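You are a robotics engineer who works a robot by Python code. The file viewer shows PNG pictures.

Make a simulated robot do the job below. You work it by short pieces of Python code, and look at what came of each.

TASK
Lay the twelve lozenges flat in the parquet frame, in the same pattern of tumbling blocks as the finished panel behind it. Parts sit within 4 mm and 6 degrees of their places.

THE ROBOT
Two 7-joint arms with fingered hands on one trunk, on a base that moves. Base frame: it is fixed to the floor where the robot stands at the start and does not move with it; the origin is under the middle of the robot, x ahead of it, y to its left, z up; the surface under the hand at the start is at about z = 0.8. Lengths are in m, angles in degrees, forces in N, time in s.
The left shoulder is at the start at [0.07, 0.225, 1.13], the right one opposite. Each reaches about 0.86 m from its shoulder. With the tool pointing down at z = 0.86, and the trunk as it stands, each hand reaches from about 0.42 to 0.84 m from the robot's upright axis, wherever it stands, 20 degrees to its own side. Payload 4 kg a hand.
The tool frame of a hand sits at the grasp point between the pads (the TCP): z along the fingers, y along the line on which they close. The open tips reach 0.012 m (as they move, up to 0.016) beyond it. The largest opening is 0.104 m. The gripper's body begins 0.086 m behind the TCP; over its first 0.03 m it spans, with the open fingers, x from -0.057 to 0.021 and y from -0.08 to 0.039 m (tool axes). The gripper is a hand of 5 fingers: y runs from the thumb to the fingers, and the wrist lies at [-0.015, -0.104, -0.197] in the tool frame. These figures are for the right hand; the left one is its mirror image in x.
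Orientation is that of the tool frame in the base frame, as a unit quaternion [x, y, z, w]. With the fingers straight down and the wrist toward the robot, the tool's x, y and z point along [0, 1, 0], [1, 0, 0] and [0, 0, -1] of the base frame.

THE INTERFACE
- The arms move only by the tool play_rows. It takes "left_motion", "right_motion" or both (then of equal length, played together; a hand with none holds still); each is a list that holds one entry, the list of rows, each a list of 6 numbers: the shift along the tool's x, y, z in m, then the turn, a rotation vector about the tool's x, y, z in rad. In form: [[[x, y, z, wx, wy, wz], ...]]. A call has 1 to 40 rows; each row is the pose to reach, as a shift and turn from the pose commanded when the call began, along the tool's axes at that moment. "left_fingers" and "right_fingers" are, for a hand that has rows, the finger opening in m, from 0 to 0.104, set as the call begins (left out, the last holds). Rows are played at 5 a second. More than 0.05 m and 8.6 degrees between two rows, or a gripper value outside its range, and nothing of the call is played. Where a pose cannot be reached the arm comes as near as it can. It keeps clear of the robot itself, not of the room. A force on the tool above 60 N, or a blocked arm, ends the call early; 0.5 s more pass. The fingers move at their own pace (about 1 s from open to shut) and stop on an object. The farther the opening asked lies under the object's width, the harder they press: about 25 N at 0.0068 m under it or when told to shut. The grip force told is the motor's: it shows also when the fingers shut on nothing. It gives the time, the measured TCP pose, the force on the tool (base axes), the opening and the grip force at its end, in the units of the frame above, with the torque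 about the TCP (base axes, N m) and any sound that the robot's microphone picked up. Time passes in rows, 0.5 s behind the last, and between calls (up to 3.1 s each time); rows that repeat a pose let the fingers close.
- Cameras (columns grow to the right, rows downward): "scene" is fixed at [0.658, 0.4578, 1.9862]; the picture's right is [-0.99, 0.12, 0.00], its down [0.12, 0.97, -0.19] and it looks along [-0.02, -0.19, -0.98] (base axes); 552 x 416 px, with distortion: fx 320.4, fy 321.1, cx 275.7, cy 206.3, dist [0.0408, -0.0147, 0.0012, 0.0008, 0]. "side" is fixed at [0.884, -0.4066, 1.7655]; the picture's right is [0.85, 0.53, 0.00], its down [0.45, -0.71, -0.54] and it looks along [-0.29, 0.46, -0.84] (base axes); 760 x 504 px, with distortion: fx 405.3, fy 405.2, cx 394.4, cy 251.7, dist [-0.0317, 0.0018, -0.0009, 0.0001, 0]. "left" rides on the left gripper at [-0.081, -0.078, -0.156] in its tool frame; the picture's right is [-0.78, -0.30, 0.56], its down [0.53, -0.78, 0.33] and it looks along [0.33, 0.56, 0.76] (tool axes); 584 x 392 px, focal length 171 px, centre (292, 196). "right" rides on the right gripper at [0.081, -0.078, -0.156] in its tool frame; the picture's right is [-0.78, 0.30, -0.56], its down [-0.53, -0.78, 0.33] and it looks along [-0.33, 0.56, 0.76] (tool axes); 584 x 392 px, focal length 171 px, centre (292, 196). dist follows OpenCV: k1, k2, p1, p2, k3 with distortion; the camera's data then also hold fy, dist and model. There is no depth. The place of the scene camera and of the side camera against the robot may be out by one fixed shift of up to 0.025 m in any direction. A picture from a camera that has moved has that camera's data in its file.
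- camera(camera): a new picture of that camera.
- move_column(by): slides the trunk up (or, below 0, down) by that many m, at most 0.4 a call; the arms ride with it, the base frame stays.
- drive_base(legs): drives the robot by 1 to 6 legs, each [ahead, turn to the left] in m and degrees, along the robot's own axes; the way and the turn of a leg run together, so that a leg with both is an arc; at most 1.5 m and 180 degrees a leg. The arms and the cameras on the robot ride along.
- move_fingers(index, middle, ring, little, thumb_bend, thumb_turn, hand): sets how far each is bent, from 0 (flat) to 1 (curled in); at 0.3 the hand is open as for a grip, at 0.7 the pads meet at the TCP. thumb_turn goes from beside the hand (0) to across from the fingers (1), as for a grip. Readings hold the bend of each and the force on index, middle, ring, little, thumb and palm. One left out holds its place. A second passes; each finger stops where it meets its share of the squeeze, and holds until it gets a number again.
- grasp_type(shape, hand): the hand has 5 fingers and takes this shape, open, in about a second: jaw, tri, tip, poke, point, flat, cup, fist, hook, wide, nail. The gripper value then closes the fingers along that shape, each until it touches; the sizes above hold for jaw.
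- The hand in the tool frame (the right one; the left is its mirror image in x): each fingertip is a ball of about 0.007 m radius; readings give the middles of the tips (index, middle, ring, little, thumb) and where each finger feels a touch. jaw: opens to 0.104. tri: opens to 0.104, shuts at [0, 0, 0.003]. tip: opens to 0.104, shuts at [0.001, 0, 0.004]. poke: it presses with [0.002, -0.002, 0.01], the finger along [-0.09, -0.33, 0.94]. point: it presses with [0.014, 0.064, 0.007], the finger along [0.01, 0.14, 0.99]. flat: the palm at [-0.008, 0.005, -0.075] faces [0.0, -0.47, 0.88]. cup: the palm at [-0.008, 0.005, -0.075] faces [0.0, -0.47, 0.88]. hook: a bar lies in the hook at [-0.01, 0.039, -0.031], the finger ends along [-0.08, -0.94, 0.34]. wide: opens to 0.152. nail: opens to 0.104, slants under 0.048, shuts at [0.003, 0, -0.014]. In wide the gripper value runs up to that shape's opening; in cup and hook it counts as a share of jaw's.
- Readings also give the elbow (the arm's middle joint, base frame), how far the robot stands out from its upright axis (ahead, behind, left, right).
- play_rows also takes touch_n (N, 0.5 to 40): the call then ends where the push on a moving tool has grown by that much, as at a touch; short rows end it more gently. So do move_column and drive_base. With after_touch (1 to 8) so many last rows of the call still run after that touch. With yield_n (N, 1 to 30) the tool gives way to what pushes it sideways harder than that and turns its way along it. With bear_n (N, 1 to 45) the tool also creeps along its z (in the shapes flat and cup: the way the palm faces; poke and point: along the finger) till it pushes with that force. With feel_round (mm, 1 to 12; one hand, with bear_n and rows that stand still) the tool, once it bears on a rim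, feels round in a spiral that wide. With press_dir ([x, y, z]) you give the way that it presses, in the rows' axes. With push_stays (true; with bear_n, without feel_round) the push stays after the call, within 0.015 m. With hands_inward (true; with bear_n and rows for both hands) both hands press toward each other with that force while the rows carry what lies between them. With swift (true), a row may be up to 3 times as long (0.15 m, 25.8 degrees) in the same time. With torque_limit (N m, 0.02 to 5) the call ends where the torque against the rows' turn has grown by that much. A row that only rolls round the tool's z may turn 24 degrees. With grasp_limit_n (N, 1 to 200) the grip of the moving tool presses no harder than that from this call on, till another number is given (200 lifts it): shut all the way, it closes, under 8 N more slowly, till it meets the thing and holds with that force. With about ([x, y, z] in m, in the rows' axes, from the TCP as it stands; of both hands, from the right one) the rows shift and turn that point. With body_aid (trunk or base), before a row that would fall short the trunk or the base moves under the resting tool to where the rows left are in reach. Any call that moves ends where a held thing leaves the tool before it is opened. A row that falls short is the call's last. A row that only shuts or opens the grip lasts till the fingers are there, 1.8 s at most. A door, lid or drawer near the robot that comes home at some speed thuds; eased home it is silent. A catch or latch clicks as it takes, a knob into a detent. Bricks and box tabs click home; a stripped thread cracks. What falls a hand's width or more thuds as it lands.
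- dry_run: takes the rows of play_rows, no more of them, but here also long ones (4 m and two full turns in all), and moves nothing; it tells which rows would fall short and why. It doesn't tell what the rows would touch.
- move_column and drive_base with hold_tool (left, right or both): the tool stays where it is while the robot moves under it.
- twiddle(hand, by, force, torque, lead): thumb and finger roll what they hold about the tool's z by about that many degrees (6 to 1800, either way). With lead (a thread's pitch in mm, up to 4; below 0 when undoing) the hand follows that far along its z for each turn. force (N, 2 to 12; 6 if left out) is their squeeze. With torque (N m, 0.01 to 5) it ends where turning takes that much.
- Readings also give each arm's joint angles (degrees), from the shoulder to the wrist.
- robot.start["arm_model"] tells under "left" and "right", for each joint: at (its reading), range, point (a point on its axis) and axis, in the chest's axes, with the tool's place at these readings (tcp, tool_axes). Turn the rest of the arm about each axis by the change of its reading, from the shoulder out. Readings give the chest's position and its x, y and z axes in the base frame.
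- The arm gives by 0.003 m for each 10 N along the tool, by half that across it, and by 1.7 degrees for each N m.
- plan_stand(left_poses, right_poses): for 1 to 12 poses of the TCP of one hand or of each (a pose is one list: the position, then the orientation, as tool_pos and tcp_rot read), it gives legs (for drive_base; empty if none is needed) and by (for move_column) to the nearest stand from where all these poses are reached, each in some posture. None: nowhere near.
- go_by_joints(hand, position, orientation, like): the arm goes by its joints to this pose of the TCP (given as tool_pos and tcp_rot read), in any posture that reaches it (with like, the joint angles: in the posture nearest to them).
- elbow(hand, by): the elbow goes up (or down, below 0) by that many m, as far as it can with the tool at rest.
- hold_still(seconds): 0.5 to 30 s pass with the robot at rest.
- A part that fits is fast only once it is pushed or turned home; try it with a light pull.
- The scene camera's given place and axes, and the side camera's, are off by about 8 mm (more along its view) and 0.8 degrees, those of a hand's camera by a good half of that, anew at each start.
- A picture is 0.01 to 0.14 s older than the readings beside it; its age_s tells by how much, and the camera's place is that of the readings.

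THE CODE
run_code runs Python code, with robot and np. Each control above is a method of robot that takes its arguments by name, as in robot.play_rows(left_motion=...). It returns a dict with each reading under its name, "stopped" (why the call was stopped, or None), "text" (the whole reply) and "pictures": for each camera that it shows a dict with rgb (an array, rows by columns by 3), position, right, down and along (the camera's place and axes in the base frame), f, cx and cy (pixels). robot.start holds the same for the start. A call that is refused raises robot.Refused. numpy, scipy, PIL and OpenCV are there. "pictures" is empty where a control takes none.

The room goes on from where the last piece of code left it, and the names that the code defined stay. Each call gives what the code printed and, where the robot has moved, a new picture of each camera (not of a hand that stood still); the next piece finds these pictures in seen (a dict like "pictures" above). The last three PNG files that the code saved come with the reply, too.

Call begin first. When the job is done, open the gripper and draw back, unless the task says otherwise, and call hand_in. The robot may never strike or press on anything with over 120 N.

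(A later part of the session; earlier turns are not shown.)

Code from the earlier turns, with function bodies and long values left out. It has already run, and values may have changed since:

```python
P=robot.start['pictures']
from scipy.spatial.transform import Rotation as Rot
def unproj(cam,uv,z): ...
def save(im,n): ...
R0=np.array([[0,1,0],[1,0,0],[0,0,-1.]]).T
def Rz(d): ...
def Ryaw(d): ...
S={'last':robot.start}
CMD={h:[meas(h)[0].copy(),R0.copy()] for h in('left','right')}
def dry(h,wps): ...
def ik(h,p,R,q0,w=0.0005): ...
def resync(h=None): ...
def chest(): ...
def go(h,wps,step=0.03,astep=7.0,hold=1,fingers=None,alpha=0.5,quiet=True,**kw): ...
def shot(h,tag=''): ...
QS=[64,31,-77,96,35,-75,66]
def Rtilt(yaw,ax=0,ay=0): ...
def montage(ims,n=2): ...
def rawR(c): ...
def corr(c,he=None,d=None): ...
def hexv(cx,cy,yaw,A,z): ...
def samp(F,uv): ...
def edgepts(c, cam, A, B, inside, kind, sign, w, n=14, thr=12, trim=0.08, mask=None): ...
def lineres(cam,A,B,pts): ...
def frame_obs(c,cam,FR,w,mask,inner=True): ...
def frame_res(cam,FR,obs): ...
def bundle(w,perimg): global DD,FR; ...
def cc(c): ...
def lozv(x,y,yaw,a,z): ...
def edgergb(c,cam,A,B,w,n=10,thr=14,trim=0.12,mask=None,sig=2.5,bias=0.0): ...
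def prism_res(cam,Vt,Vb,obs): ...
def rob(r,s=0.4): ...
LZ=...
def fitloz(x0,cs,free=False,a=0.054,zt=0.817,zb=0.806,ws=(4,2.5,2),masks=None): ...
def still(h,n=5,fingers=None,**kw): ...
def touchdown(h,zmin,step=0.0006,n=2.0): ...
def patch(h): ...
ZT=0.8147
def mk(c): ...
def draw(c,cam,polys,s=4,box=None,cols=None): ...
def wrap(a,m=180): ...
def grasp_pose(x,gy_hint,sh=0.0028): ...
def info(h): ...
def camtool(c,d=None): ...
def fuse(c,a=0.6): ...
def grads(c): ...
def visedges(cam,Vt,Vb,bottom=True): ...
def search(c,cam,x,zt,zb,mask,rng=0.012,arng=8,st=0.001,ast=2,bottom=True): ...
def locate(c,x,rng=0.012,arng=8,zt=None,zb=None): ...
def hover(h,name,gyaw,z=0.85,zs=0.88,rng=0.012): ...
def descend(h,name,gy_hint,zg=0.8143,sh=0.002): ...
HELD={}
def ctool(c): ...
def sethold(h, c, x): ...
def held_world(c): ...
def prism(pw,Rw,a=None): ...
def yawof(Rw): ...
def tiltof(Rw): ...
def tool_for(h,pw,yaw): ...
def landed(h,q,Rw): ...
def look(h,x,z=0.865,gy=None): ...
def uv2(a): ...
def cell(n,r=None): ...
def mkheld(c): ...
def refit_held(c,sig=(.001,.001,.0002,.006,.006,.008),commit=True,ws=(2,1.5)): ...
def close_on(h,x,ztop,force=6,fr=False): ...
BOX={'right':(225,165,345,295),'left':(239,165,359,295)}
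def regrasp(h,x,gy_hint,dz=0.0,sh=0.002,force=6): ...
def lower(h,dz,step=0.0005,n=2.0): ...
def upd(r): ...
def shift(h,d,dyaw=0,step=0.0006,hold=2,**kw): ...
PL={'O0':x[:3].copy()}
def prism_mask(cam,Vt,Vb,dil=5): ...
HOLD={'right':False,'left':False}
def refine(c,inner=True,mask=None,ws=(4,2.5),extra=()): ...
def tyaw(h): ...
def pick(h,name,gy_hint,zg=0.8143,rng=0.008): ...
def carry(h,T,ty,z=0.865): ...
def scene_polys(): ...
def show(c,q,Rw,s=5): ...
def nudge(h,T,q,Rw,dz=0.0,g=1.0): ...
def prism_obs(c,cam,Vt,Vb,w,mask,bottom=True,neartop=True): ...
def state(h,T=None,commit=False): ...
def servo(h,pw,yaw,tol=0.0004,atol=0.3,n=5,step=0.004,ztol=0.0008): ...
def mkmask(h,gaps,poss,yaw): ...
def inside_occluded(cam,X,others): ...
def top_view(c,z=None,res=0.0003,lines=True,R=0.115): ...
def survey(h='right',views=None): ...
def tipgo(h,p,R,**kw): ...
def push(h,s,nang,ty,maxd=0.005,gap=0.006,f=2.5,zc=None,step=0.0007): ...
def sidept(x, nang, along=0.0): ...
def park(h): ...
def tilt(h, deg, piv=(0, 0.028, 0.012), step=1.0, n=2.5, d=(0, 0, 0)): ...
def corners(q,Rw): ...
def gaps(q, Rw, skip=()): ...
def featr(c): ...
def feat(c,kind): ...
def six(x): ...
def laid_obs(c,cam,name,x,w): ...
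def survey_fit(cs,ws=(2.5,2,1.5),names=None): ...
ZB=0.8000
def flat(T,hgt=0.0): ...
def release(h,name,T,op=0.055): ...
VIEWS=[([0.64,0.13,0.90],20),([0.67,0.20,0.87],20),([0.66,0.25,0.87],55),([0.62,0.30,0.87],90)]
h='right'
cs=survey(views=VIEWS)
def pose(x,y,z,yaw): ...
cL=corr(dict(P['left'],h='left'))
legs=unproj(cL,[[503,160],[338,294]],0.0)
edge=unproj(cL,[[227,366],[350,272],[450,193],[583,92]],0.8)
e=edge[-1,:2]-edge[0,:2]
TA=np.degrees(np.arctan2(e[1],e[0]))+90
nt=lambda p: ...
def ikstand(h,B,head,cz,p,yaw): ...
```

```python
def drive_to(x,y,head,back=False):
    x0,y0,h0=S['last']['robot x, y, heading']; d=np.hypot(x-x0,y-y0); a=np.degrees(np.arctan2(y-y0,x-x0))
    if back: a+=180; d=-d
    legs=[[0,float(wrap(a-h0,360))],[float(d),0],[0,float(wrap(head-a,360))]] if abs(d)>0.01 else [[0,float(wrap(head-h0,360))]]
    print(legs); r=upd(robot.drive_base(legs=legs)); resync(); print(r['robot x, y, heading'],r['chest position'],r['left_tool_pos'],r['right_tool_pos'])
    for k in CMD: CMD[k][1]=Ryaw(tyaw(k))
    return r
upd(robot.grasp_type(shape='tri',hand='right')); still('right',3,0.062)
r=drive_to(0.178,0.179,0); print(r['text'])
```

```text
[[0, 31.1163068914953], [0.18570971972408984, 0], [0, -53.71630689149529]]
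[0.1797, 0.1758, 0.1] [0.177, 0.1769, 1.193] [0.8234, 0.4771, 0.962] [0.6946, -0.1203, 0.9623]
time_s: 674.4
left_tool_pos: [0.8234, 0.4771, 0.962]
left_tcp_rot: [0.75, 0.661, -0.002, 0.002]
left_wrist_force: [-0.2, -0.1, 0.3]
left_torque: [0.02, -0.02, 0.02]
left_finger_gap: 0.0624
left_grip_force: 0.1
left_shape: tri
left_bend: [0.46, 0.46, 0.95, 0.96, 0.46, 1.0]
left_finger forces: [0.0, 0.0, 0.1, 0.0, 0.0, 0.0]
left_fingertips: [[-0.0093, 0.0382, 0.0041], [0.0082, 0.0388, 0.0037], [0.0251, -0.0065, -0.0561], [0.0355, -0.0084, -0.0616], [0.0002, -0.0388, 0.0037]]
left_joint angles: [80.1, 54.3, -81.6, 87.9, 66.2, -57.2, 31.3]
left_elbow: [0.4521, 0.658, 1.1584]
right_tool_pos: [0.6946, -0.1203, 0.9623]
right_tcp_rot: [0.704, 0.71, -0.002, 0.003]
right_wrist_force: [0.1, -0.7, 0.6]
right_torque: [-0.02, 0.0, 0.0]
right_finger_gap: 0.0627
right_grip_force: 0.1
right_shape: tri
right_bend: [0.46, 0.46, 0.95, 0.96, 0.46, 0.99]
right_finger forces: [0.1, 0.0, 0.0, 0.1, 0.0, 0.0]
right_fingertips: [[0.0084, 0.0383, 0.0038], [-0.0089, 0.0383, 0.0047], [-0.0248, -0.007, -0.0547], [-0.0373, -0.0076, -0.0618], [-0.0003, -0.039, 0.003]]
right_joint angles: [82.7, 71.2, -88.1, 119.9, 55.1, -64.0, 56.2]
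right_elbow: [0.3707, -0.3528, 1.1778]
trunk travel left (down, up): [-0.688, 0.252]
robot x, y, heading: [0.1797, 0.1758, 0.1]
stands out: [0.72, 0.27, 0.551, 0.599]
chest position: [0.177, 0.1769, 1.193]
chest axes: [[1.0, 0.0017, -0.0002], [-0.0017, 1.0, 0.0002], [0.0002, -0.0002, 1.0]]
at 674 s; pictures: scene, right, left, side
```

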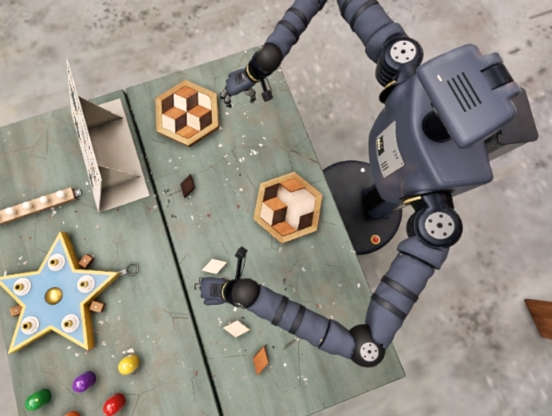

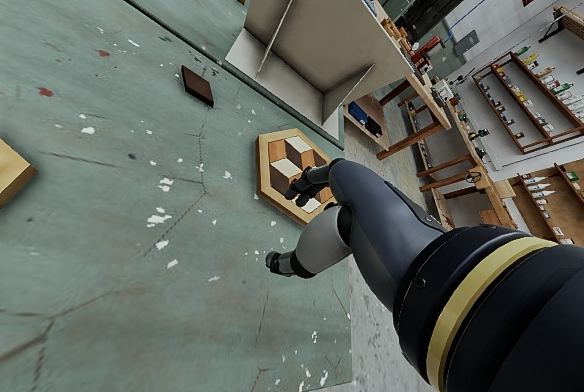

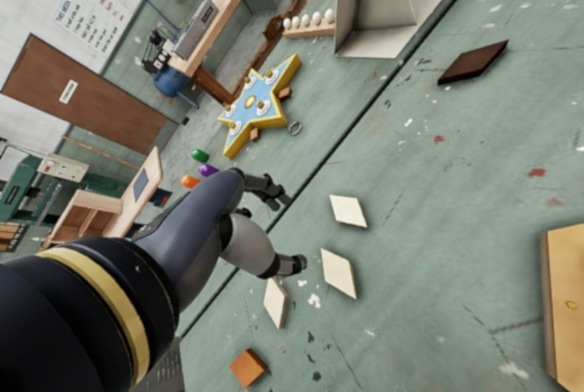

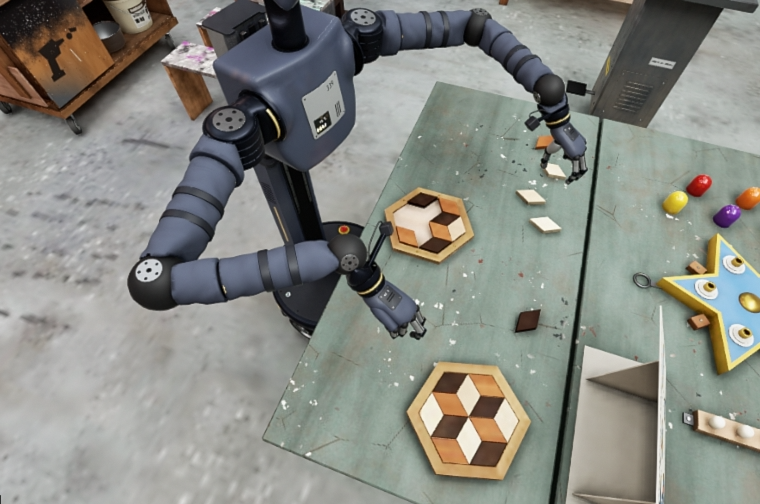

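```python
def putdown(h,name,xy,phi):
    H=HELD[h]; off=yawof(R0@H['R']); ty=wrap(phi-off); R=Ryaw(ty); p=np.r_[xy,ZT]-R@H['p']
    wps=[(np.r_[p[:2],0.86],R)]
    r=dry(h,wps+[(p,R)])
    if 'every row' not in r['text']: print(r['text']); raise RuntimeError('reach')
    go(h,wps,step=0.02,astep=5,hold=1); go(h,[(p+[0,0,0.005],R)],step=0.008,hold=1,quiet=False)
    lower(h,0.007,step=0.0007)
    still(h,4,0.062); HOLD[h]=False; shift(h,[0,0,0.035],step=0.008,hold=1)
    LZ[name]=np.r_[xy,phi]; c=shot(h); x,m,n=locate(c,LZ[name],0.005,4); LZ[name]=x[:3]; print('put',name,x[:3],m,n)
    return draw(c,cc(c),[lozv(*x[:4],ZT),lozv(*x[:4],ZB)],s=4,box=BOX[h])
h='left'
im=pick(h,'O4',8,rng=0.014); save(np.hstack([im,putdown(h,'O4',[0.50,0.62],95)]),'a.png')
```

```text
left pos [0.7273 0.7468 0.8428] err mm [-0.7 -0.2 -2.2] deg [ 0.03 -0.48 -0.03] F [0.3, -0.3, 0.3] gap 0.0624 q [60.5, 75.9, -81.0, 74.1, 82.7, -32.5, 9.9]
O4 was [ 0.728  0.747 68.   ] now [ 0.7284  0.7522 70.5293] 0.16 64
at [0.7298 0.7549 0.814 ] [0.7296 0.7539 0.8135] want [0.7287 0.7548] 0.8143
left p [0.7297, 0.7539, 0.8137] F [0.2, 0.2, 0.3] gap 0.0422 grip 6.0 ff [3.2, 2.7, 0.1, 0.0, 5.7, 0.1] 
   tips [[-7.6, 26.6, 4.3], [7.9, 27.8, 4.7], [-0.3, -29.8, 3.0]] touch [[-0.0082, 0.0221, 0.0037], [0.0083, 0.0234, 0.004], None, None, [0.0001, -0.0244, 0.0026]]
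held [-1.771  -0.6779 -0.6239] before y -1.2 refit [0.14 0.12 0.  ] -0.22 (0.19, [(0, 1, 13), (1, 1, 2), (0, 2, 20), (0, 3, 15)])
left p [0.7304, 0.7538, 0.859] F [0.6, 0.5, 0.1] gap 0.0422 grip 6.1 ff [3.1, 2.7, 0.1, 0.0, 5.8, 0.0] 
   tips [[-7.6, 26.6, 4.3], [7.9, 27.8, 4.7], [-0.3, -29.8, 3.0]] touch [[-0.008, 0.0218, 0.0045], [0.0078, 0.0228, 0.0046], None, None, [0.0003, -0.0253, 0.003]]
lifted refit [ 0.2  -0.66 -0.03] [ 0.2 -0. ] 0.16
left pos [0.4998 0.6235 0.8175] err mm [ 0.7  1.1 -1.6] deg [-0.31 -0.1  -0.13] F [-0.1, 0.1, -0.2] gap 0.0409 q [50.9, 99.2, -97.3, 133.0, 12.8, -55.6, 106.7]
STOPPED: stopped in row 10 (left hand): the force on the tool changed by as much as was asked; the 
left p [0.4984, 0.6225, 0.8134] F [0.0, -0.5, 0.0] gap 0.0429 grip 5.7 ff [3.1, 2.7, 0.1, 0.1, 5.8, 0.0] 
   tips [[-9.0, 26.9, 3.5], [9.1, 27.5, 4.0], [-0.2, -31.4, 2.8]] touch [[-0.0096, 0.0218, 0.0032], [0.0089, 0.0218, 0.0037], None, None, [0.0004, -0.0248, 0.0029]]
put O4 [ 0.4987  0.6198 94.859 ] 0.08568465834870112 76
at 695 s; pictures: scene, left, side, a.png
```

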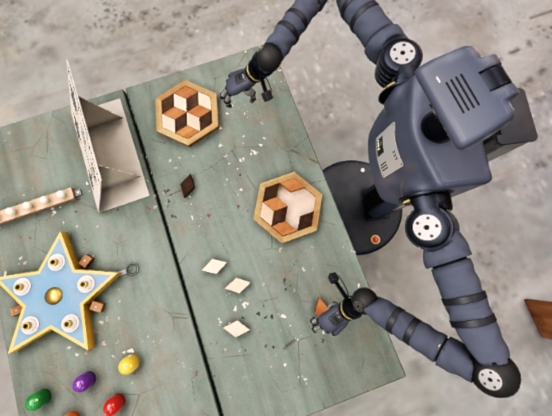

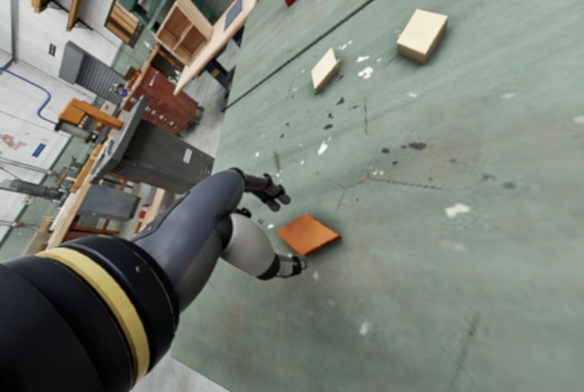

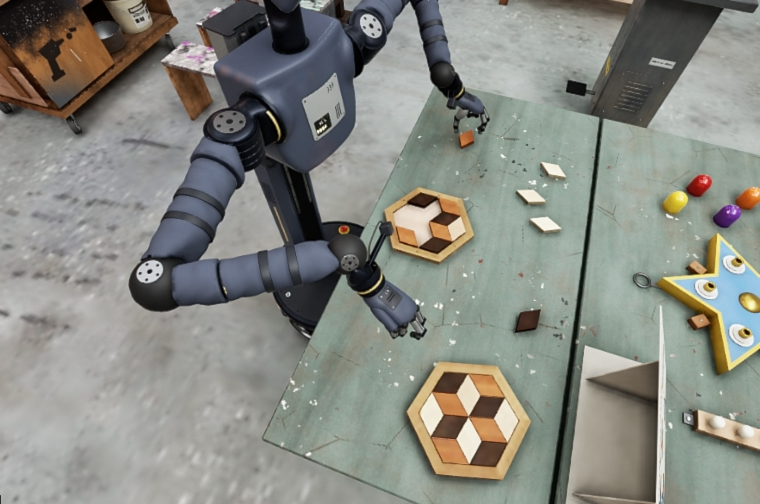

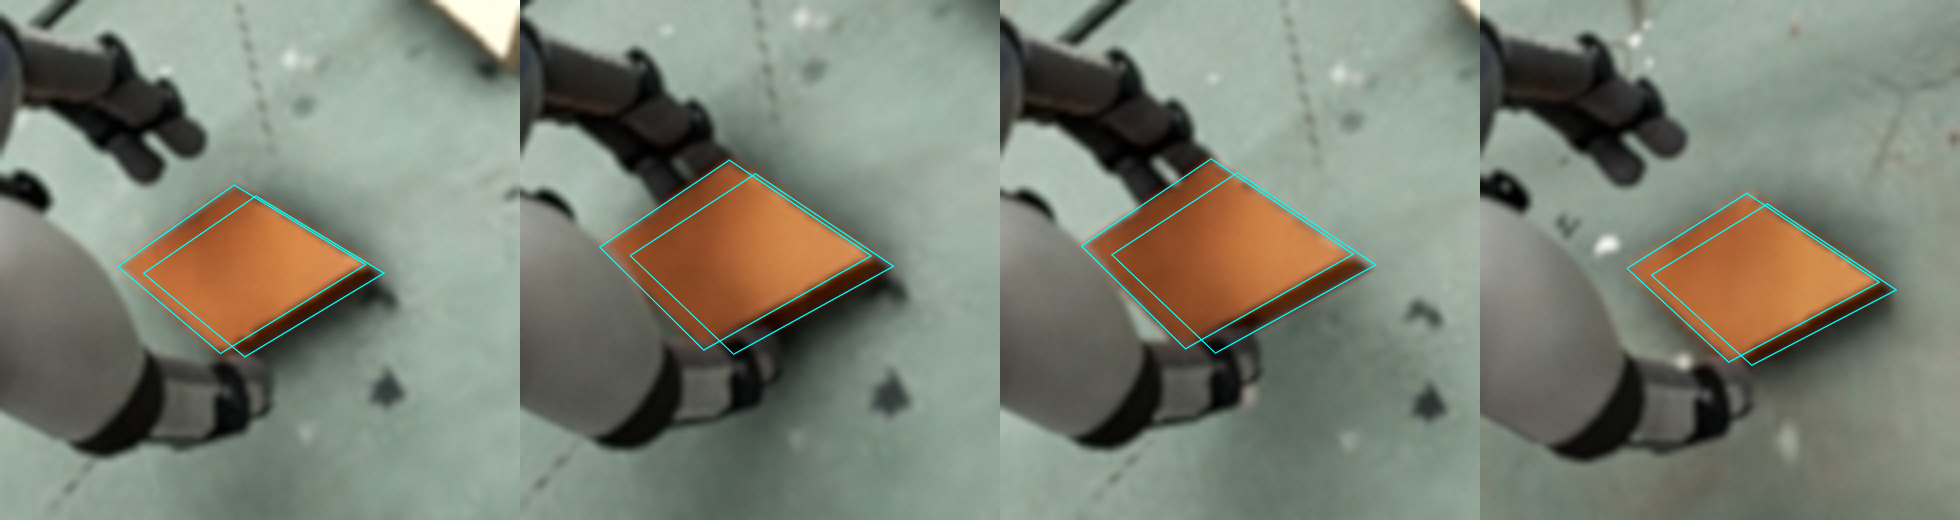

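```python
LZ['W4']=np.array([0.798,0.640,-8.])
im=pick(h,'W4',52,rng=0.012); im1=np.hstack([im,putdown(h,'W4',[0.62,0.57],110)])
im=pick(h,'W3',-54,rng=0.008); im2=np.hstack([im,putdown(h,'W3',[0.55,0.46],75)])
save(np.vstack([im1,im2]),'a.png')
```

```text
left pos [0.7969 0.6391 0.8443] err mm [-1.1 -0.9 -0.7] deg [ 0.29 -0.22  0.03] F [0.0, 0.9, 0.1] gap 0.0611 q [64.5, 55.2, -76.4, 77.6, 40.3, -71.8, 83.3]
W4 was [ 0.798  0.64  -8.   ] now [  0.8017   0.6413 -11.4609] 0.28 83
at [0.8036 0.6397 0.8148] [0.8037 0.6401 0.8139] want [0.8038 0.6405] 0.8143
left p [0.8039, 0.6401, 0.8139] F [-0.5, -0.5, -0.2] gap 0.043 grip 6.6 ff [3.0, 2.6, 0.0, 0.0, 5.9, 0.0] 
   tips [[-8.3, 28.1, 4.3], [9.3, 27.5, 4.0], [-0.1, -29.5, 3.2]] touch [[-0.0086, 0.0218, 0.0043], [0.0089, 0.0218, 0.0046], None, None, [0.0, -0.0251, 0.0033]]
held [ 2.2305 -0.329  -0.1619] before y 0.6 refit [-0.25  0.02 -0.  ] -0.03 (0.23, [(0, 0, 1), (0, 1, 20), (1, 1, 18), (0, 2, 20), (0, 3, 3)])
left p [0.8039, 0.6397, 0.8616] F [-0.3, 0.1, -1.9] gap 0.0426 grip 6.0 ff [3.0, 2.7, 0.1, 0.0, 5.8, 0.0] 
   tips [[-8.3, 28.1, 4.3], [9.3, 27.5, 4.0], [-0.1, -29.5, 3.2]] touch [[-0.009, 0.0221, 0.0047], [0.0094, 0.0214, 0.0045], None, None, [0.0, -0.0251, 0.0034]]
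lifted refit [-0.24  0.1  -0.01] [ 0.  -0.2] 0.19
left pos [0.6194 0.5683 0.8203] err mm [-0.6  0.8  0.7] deg [0.09 0.07 0.27] F [-0.3, -0.9, -0.6] gap 0.0426 q [50.2, 86.4, -81.8, 114.7, 47.2, -30.4, 40.5]
STOPPED: stopped in row 11 (left hand): the force on the tool changed by as much as was asked; the 
left p [0.6203, 0.5677, 0.8149] F [-0.6, 0.1, 1.1] gap 0.0426 grip 6.1 ff [3.1, 2.9, 0.0, 0.1, 5.8, 0.0] 
   tips [[-8.3, 28.1, 4.3], [9.3, 27.5, 4.0], [-0.1, -29.5, 3.2]] touch [[-0.0094, 0.0219, 0.0033], [0.0085, 0.0214, 0.0034], None, None, [-0.0003, -0.0248, 0.0026]]
put W4 [  0.6196   0.5713 110.3924] 0.2065105194022076 75
left pos [0.7826 0.4974 0.8458] err mm [ 0.6 -0.2  0.8] deg [-0.07  0.22  0.22] F [0.0, -0.6, 0.6] gap 0.0622 q [61.4, 53.6, -70.1, 71.4, 103.2, -54.1, -49.9]
W3 was [0.782  0.4976 5.5   ] now [0.7823 0.4974 4.7944] 0.26 68
at [0.7835 0.4998 0.8145] [0.7845 0.4995 0.8153] want [0.7836 0.4992] 0.8143
left p [0.7845, 0.4994, 0.8151] F [0.2, 0.2, 0.0] gap 0.0422 grip 5.6 ff [2.8, 2.9, 0.0, 0.0, 5.8, 0.0] 
   tips [[-8.4, 27.1, 3.7], [8.9, 27.4, 3.5], [0.0, -30.8, 2.7]] touch [[-0.0084, 0.0214, 0.0044], [0.009, 0.0218, 0.0042], None, None, [-0.0004, -0.0253, 0.0029]]
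held [-2.0341 -1.3823 -0.1235] before y 0.4 refit [ 0.14 -0.11 -0.  ] 0.29 (0.14, [(0, 1, 13), (1, 1, 14), (0, 2, 20), (0, 3, 15)])
left p [0.784, 0.4983, 0.8606] F [-0.1, 0.1, 0.1] gap 0.0422 grip 5.6 ff [2.8, 2.9, 0.1, 0.0, 5.8, 0.0] 
   tips [[-8.4, 27.1, 3.7], [8.9, 27.4, 3.5], [0.0, -30.8, 2.7]] touch [[-0.008, 0.0216, 0.0042], [0.0093, 0.0226, 0.0035], None, None, [-0.0008, -0.0248, 0.0034]]
lifted refit [ 0.21 -0.12  0.  ] [ 0.1 -0. ] 0.09
left pos [0.5511 0.4617 0.8174] err mm [ 0.5 -0.5 -2.2] deg [-0.18  0.14 -0.22] F [0.0, 0.0, -0.5] gap 0.041 q [40.1, 74.6, -80.2, 137.7, 13.4, -73.2, 93.0]
STOPPED: stopped in row 9 (left hand): the force on the tool changed by as much as was asked; the c
left p [0.5512, 0.4608, 0.8148] F [0.9, 0.4, 0.5] gap 0.0415 grip 6.2 ff [3.2, 3.0, 0.0, 0.0, 6.3, 0.0] 
   tips [[-8.9, 26.9, 3.4], [8.9, 27.4, 3.5], [0.0, -30.8, 2.7]] touch [[-0.0087, 0.0219, 0.0037], [0.0094, 0.0223, 0.0041], None, None, [-0.0007, -0.025, 0.003]]
put W3 [ 0.5492  0.4579 75.9057] 0.19284108099062428 81
at 737 s; pictures: scene, left, side, a.png
```

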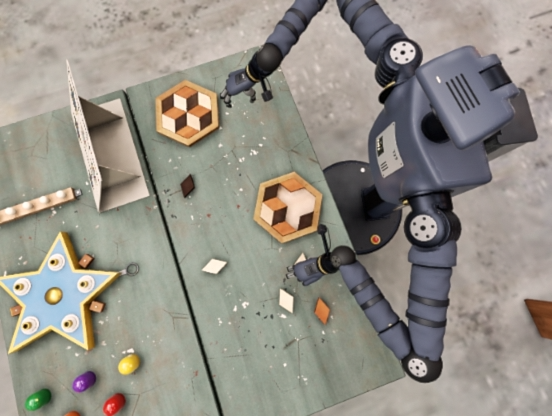

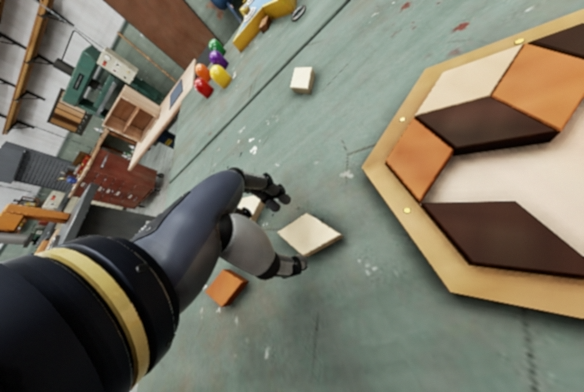

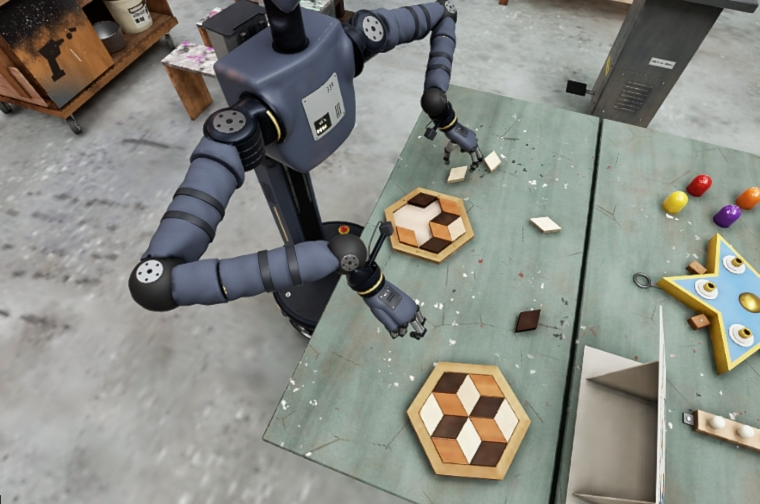

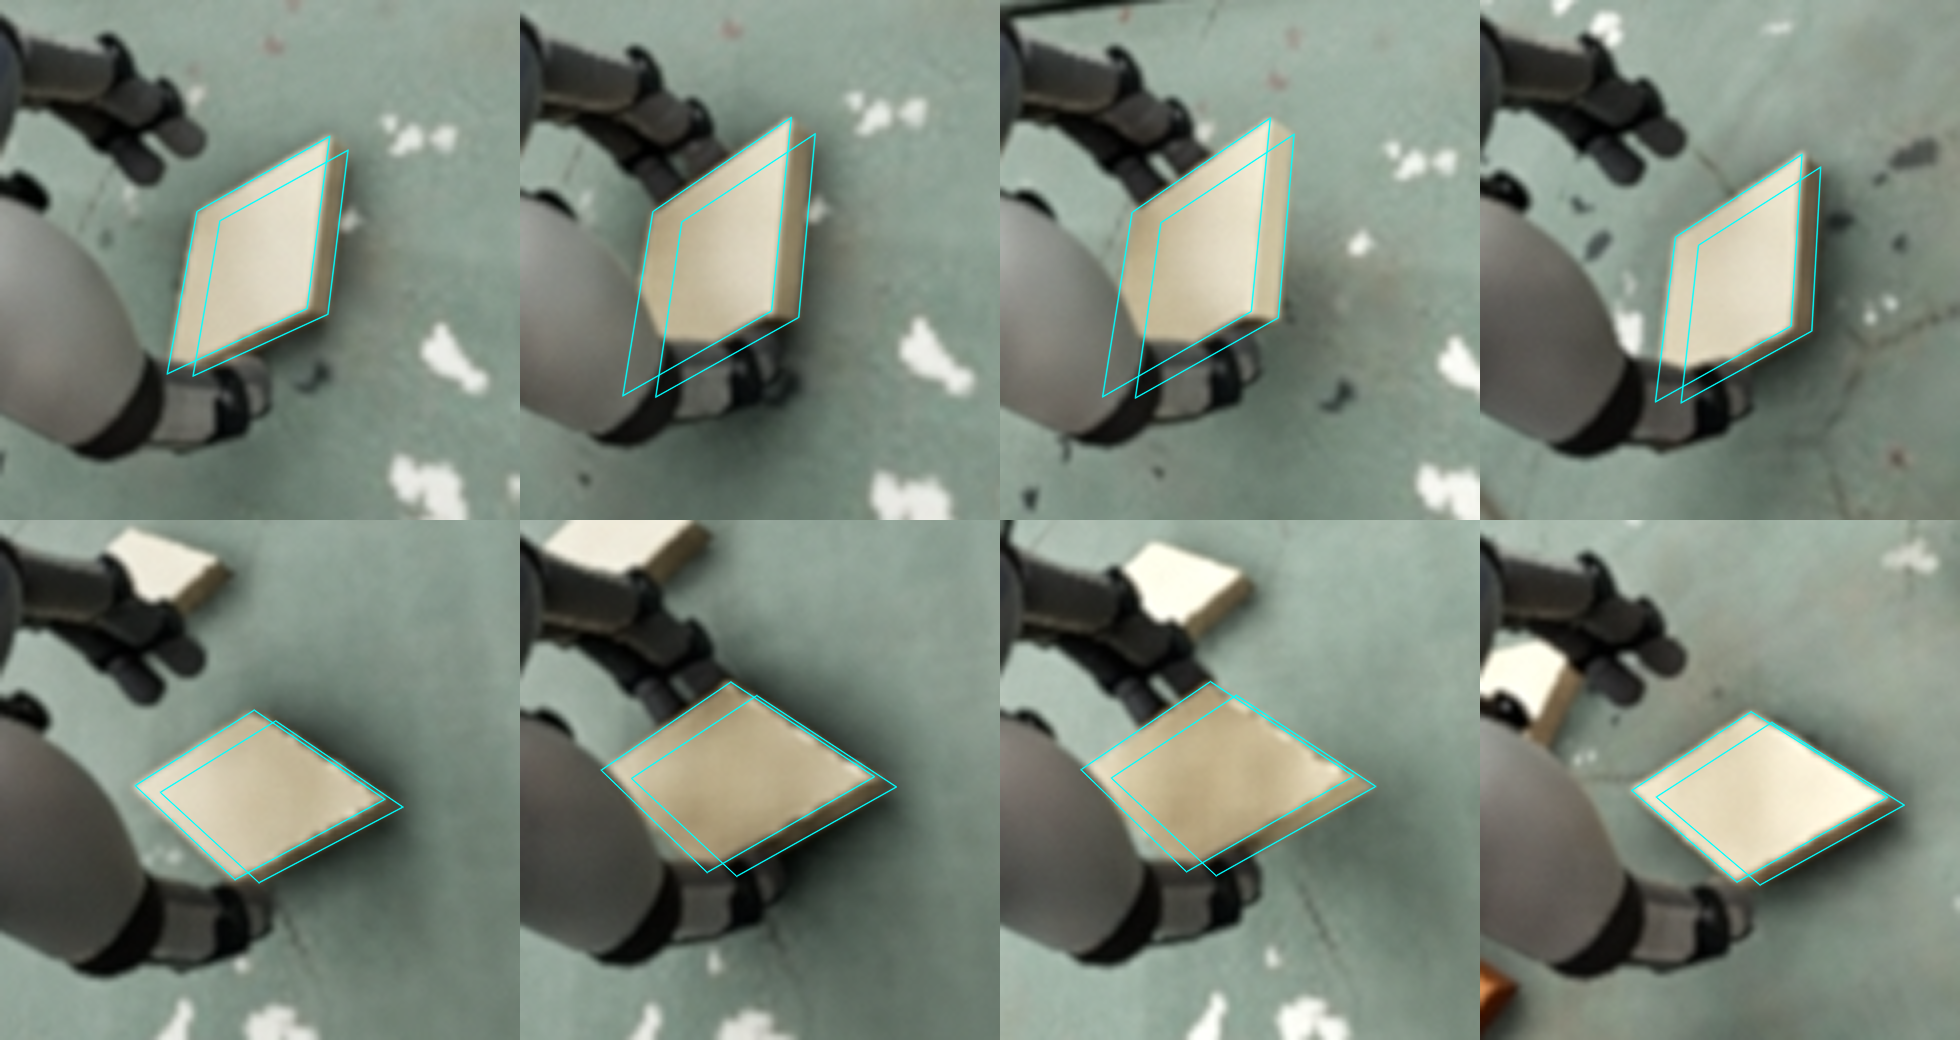

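```python
im=pick(h,'W2',-49,rng=0.008); im1=np.hstack([im,putdown(h,'W2',[0.68,0.44],75)])
go('left',[(np.r_[CMD['left'][0][:2],0.90],CMD['left'][1]),([0.72,0.48,0.96],Ryaw(0))])
x_,y_,_=S['last']['robot x, y, heading']
drive_to(x_,y_,28)
h='right'
im=pick(h,'D3',11.6,rng=0.008); im2=np.hstack([im,putdown(h,'D3',[0.73,0.04],70)])
save(np.vstack([im1,im2]),'a.png')
```

```text
left hand would fall short: row 1 (row 1: joint 4 at its end (1 is at the shoulder); short by 0.004 m and 0.0 degrees; another posture of the arm reaches the last pose; with body_aid the robot looks for a place from which the rows are in reach)
left fingertips at the last pose, as now bent (base frame): [[0.879, 0.387, 0.809], [0.893, 0.399, 0.809], [0.876, 0.443, 0.868], [0.884, 0.452, 0.875], [0.836, 0.451, 0.81]]
Traceback (most recent call last):
  File "code64", line 2, in <module>
    im=pick(h,'W2',-49,rng=0.008); im1=np.hstack([im,putdown(h,'W2',[0.68,0.44],75)])
  File "code31", line 27, in pick
    if 'every row' not in r['text']: print(r['text']); raise RuntimeError('reach')
                                                       ^^^^^^^^^^^^^^^^^^^^^^^^^^^
RuntimeError: reach
at 737 s; pictures: scene, side
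```

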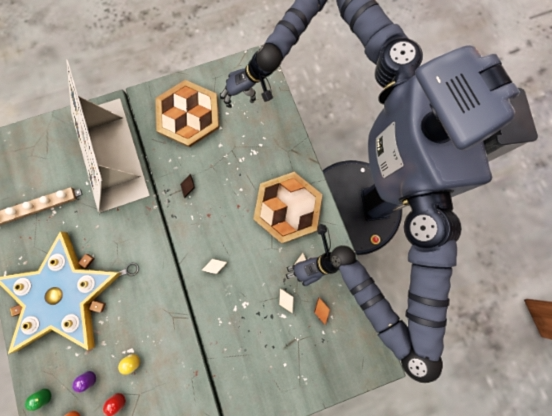

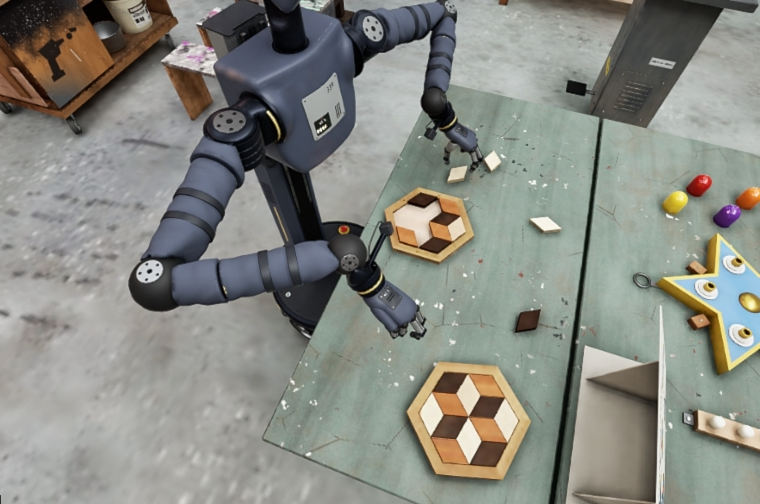

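```python
h='left'
go(h,[([0.58,0.46,0.86],CMD[h][1]),([0.68,0.45,0.88],Ryaw(0))],step=0.02,quiet=False)
im=pick(h,'W2',-49,rng=0.008); im1=np.hstack([im,putdown(h,'W2',[0.68,0.44],75)])
go('left',[(np.r_[CMD['left'][0][:2],0.90],CMD['left'][1]),([0.72,0.48,0.96],Ryaw(0))])
x_,y_,_=S['last']['robot x, y, heading']
drive_to(x_,y_,28)
h='right'
im=pick(h,'D3',11.6,rng=0.008); im2=np.hstack([im,putdown(h,'D3',[0.73,0.04],70)])
save(np.vstack([im1,im2]),'a.png')
```

```text
left pos [0.681  0.4489 0.8796] err mm [ 1.  -1.1 -0.4] deg [ 0.41 -0.08  0.16] F [-0.2, -0.1, 0.4] gap 0.0619 q [56.5, 66.1, -72.3, 119.9, 40.5, -64.4, 60.9]
left pos [0.8572 0.4187 0.8438] err mm [-1.7 -2.9 -1.2] deg [-0.14 -0.29  0.2 ] F [0.0, 0.0, -0.4] gap 0.0619 q [65.5, 35.6, -68.5, 55.0, 94.2, -54.2, -41.9]
W2 was [ 0.8589  0.4216 10.7   ] now [ 0.8598  0.422  10.0163] 0.24 74
at [0.8618 0.4238 0.8142] [0.8615 0.4235 0.8137] want [0.8613 0.4231] 0.8143
left p [0.8616, 0.4235, 0.8141] F [0.5, -0.2, 1.0] gap 0.0404 grip 5.8 ff [3.2, 3.3, 0.0, 0.0, 6.3, 0.1] 
   tips [[-8.7, 27.4, 3.7], [9.5, 26.8, 3.6], [0.4, -30.6, 3.1]] touch [[-0.0094, 0.022, 0.0037], [0.0094, 0.0209, 0.0039], None, None, [0.0006, -0.026, 0.0031]]
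held [-3.033  -1.8615 -0.3496] before y 0.2 refit [-0.13 -0.61  0.  ] 0.05 (0.19, [(0, 1, 13), (1, 1, 15), (0, 2, 20), (0, 3, 16)])
left p [0.8637, 0.4224, 0.8601] F [-0.4, -0.2, -0.2] gap 0.0404 grip 6.0 ff [3.0, 3.3, 0.0, 0.0, 6.3, 0.0] 
   tips [[-8.7, 27.4, 3.7], [9.5, 26.8, 3.6], [0.4, -30.6, 3.1]] touch [[-0.0087, 0.0208, 0.0043], [0.0086, 0.0213, 0.0041], None, None, [0.0007, -0.0257, 0.0029]]
lifted refit [0.27 0.09 0.02] [0.  0.1] 0.16
left pos [0.6824 0.4432 0.8185] err mm [ 1.4  0.1 -0.8] deg [ 0.18 -0.14 -0.23] F [-0.2, 0.6, -0.6] gap 0.0413 q [51.5, 58.9, -76.4, 115.7, 27.1, -71.5, 80.8]
STOPPED: stopped in row 11 (left hand): the force on the tool changed by as much as was asked; the 
left p [0.682, 0.4432, 0.8135] F [0.1, 0.3, 0.3] gap 0.0412 grip 6.3 ff [2.7, 3.5, 0.1, 0.1, 6.3, 0.1] 
   tips [[-8.4, 25.9, 4.4], [9.9, 26.5, 3.7], [-0.1, -31.5, 3.6]] touch [[-0.0089, 0.021, 0.0035], [0.0096, 0.0206, 0.0045], None, None, [-0.0004, -0.026, 0.0034]]
put W2 [ 0.6798  0.44   75.8032] 0.22365915286996657 75
[[0, 27.900000000000006]]
[0.1763, 0.1782, 28.2] [0.1771, 0.1757, 1.1883] [0.5165, 0.6965, 0.9601] [0.7741, 0.1556, 0.9621]
right pos [0.9338 0.1112 0.8467] err mm [-0.7 -2.2  1.7] deg [-0.13 -0.34 -0.17] F [-0.2, 0.3, -0.4] gap 0.0627 q [73.9, 58.0, -91.4, 80.1, 52.7, -48.0, 55.1]
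D3 was [ 0.9345  0.1134 71.6   ] now [ 0.9377  0.1124 71.0862] 0.14 91
at [0.9363 0.1154 0.8141] [0.9367 0.1147 0.8133] want [0.9372 0.1142] 0.8143
right p [0.9367, 0.1146, 0.8134] F [-1.0, 0.9, 0.8] gap 0.0422 grip 6.3 ff [2.6, 3.0, 0.0, 0.0, 5.6, 0.1] 
   tips [[8.2, 27.5, 4.1], [-9.3, 27.9, 4.1], [0.3, -30.1, 2.5]] touch [[0.008, 0.022, 0.0039], [-0.0085, 0.0217, 0.0038], None, None, [0.001, -0.0251, 0.0025]]
held [-2.4234 -0.3266 -0.8532] before y 0.6 refit [ 0.82  0.07 -0.  ] 0.22 (0.16, [(0, 0, 19), (1, 0, 20), (0, 1, 1), (1, 1, 2), (0, 2, 4), (0, 3, 14)])
right p [0.9351, 0.1141, 0.8611] F [0.2, -0.4, -0.6] gap 0.0415 grip 6.3 ff [2.5, 2.9, 0.0, 0.0, 5.6, 0.0] 
   tips [[9.4, 28.4, 4.1], [-9.3, 27.9, 4.1], [0.3, -30.1, 2.5]] touch [[0.0092, 0.0219, 0.0039], [-0.0088, 0.0214, 0.004], None, None, [0.0002, -0.0245, 0.003]]
lifted refit [-0.19  0.06 -0.01] [ 0.1 -0.2] 0.12
right pos [0.7301 0.0433 0.8201] err mm [-0.   0.9  1.2] deg [-0.32 -0.03 -0.07] F [0.7, 0.1, -0.2] gap 0.0415 q [59.3, 82.9, -93.4, 124.8, 24.2, -55.7, 87.1]
STOPPED: stopped in row 11 (right hand): the force on the tool changed by as much as was asked; the
right p [0.7294, 0.0441, 0.8142] F [-0.7, 0.4, 0.8] gap 0.0415 grip 5.8 ff [2.6, 3.0, 0.1, 0.1, 5.5, 0.0] 
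   tips [[9.4, 28.4, 4.1], [-9.3, 27.9, 4.1], [0.3, -30.1, 2.5]] touch [[0.0091, 0.0216, 0.0042], [-0.0082, 0.0226, 0.0039], None, None, [0.0003, -0.0243, 0.0021]]
put D3 [ 0.7299  0.0417 69.287 ] 0.10928263754174679 81
at 783 s; pictures: scene, right, left, side, a.png
```

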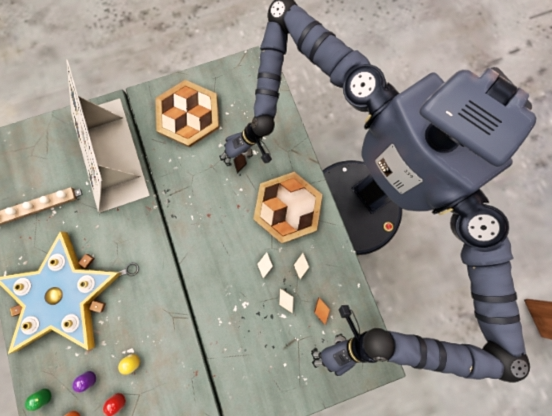

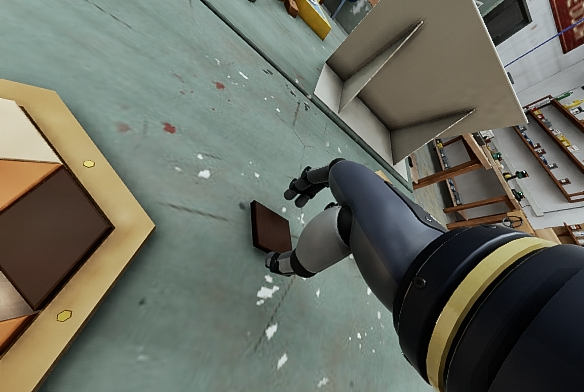

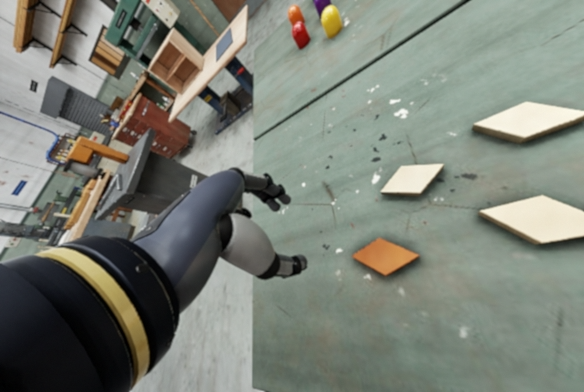

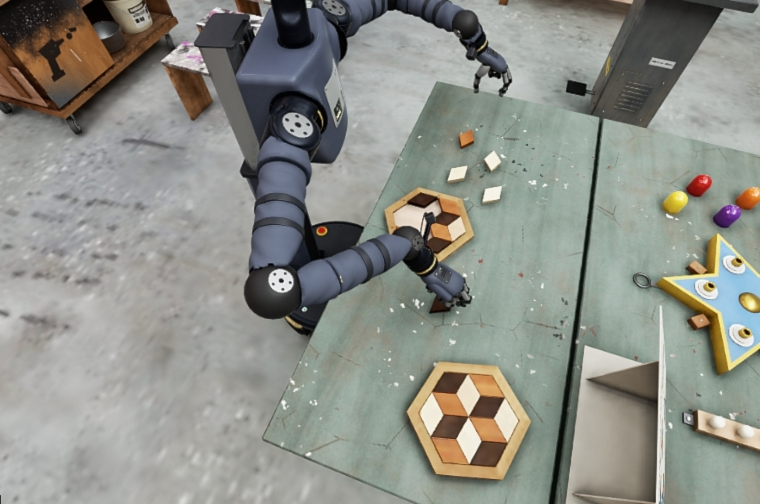

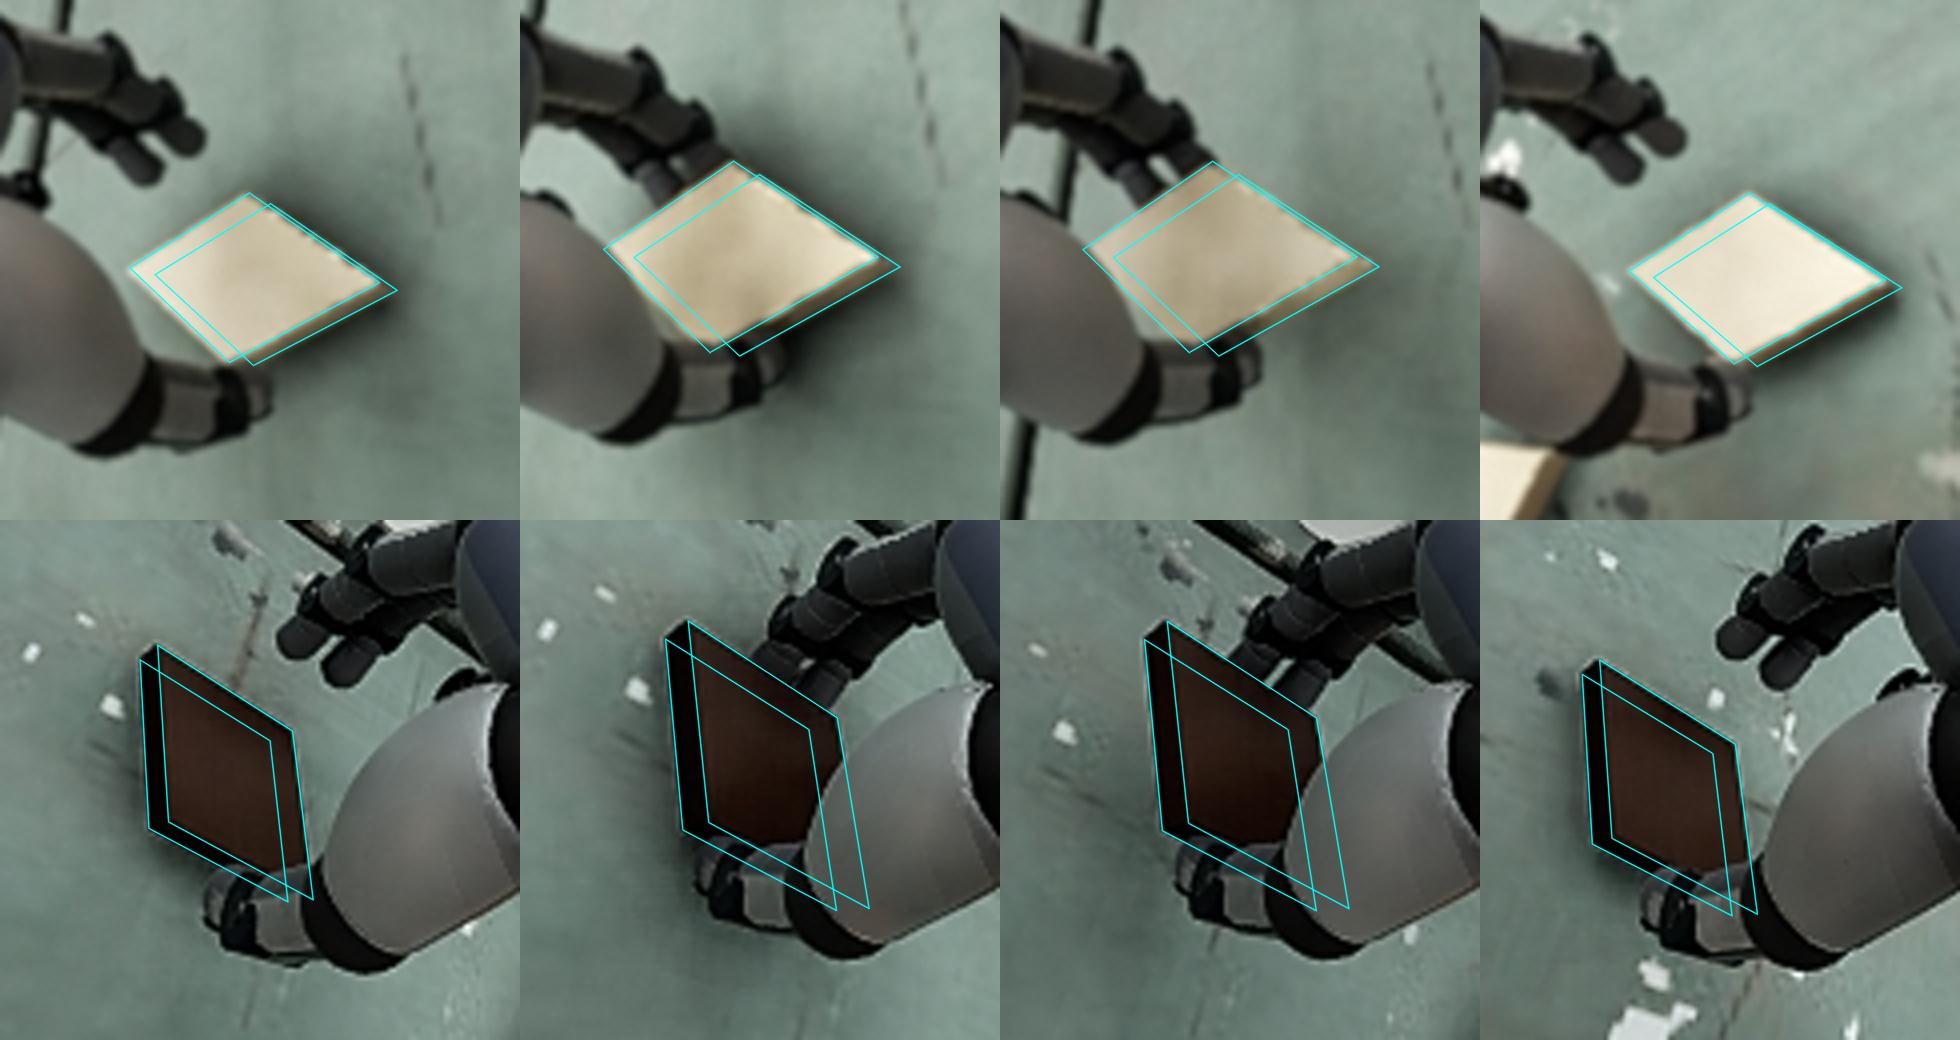

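```python
go('right',[([0.75,0.05,0.88],CMD['right'][1]),([0.77,0.07,0.96],Ryaw(28))],step=0.02)
drive_to(0.068,0.029,22.6,back=True)
go('left',[([0.55,0.55,0.96],Ryaw(15))],quiet=False)
go('right',[([0.66,0.05,0.93],Ryaw(20))],quiet=False)
cs=survey(views=VIEWS); print([ (c['d'][:3]*1000).round(1) for c in cs])
save(np.hstack([top_view(cs[1]),top_view(cs[3],lines=False)]),'b.png')
for n in('S2','S5'): print(n,gaps(*flat(cell(n,0.048))))
```

```text
[[0, 25.925178958143135], [-0.18436249618618208, 0], [0, -31.425178958143135]]
[0.063, 0.0272, 22.1] [0.064, 0.029, 1.1861] [0.4564, 0.5108, 0.9593] [0.6447, -0.138, 0.9588]
left pos [0.5512 0.5501 0.9589] err mm [ 1.2  0.1 -1.1] deg [0.35 0.45 0.05] F [-0.3, -0.8, 0.5] gap 0.0621 q [70.2, 52.7, -66.1, 88.5, 60.9, -64.5, 28.2]
right pos [0.662  0.0495 0.9303] err mm [ 2.  -0.5  0.3] deg [-0.57 -0.02 -0.2 ] F [0.7, 0.4, -0.3] gap 0.0633 q [72.1, 52.0, -78.9, 112.4, 45.0, -73.9, 65.4]
(0.05, 71) (0.03, 44) (0.05, 61) (0.06, 55) 
O0 radial  0.11 tang  0.28 yaw  0.36 res 0.22 285  corner heights [-2.2 -1.4 -1.2 -2.1]
O5 radial -0.25 tang  0.18 yaw  0.25 res 0.11 207  corner heights [-0.9 -1.1 -1.5 -1.3]
O2 radial -0.27 tang -0.13 yaw -0.12 res 0.11 261  corner heights [ 0.4 -0.3 -1.2 -0.5]
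O1 radial  0.10 tang -0.24 yaw  0.04 res 0.16 283  corner heights [ 0.1 -0.7 -1.5 -0.6]
O4 radial -0.99 tang -0.50 yaw -0.20 res 0.25 234  corner heights [-1.5  1.   0.8 -1.7]
S0 radial  0.70 tang  0.06 yaw  0.52 res 0.32 310  corner heights [-3.  -2.8 -0.7 -0.9]
S1 radial  0.59 tang -1.00 yaw  0.51 res 0.08 80  corner heights [-0.2 -0.2 -0.1 -0.1]
[array([ 0.4,  1.3, -0. ]), array([-0.6, -0.4, -0. ]), array([0.2, 0.3, 0.4]), array([-0.5,  0.7,  1. ])]
S2 {'O2': 1.16, 'O1': 1.73, 'S0': 2.56, 'S1': 2.28, 'wall': 0.93}
S5 {'O5': 1.36, 'O4': 0.89, 'S0': 1.27, 'S1': 2.45, 'wall': 0.93}
at 799 s; pictures: scene, right, left, side, b.png
```

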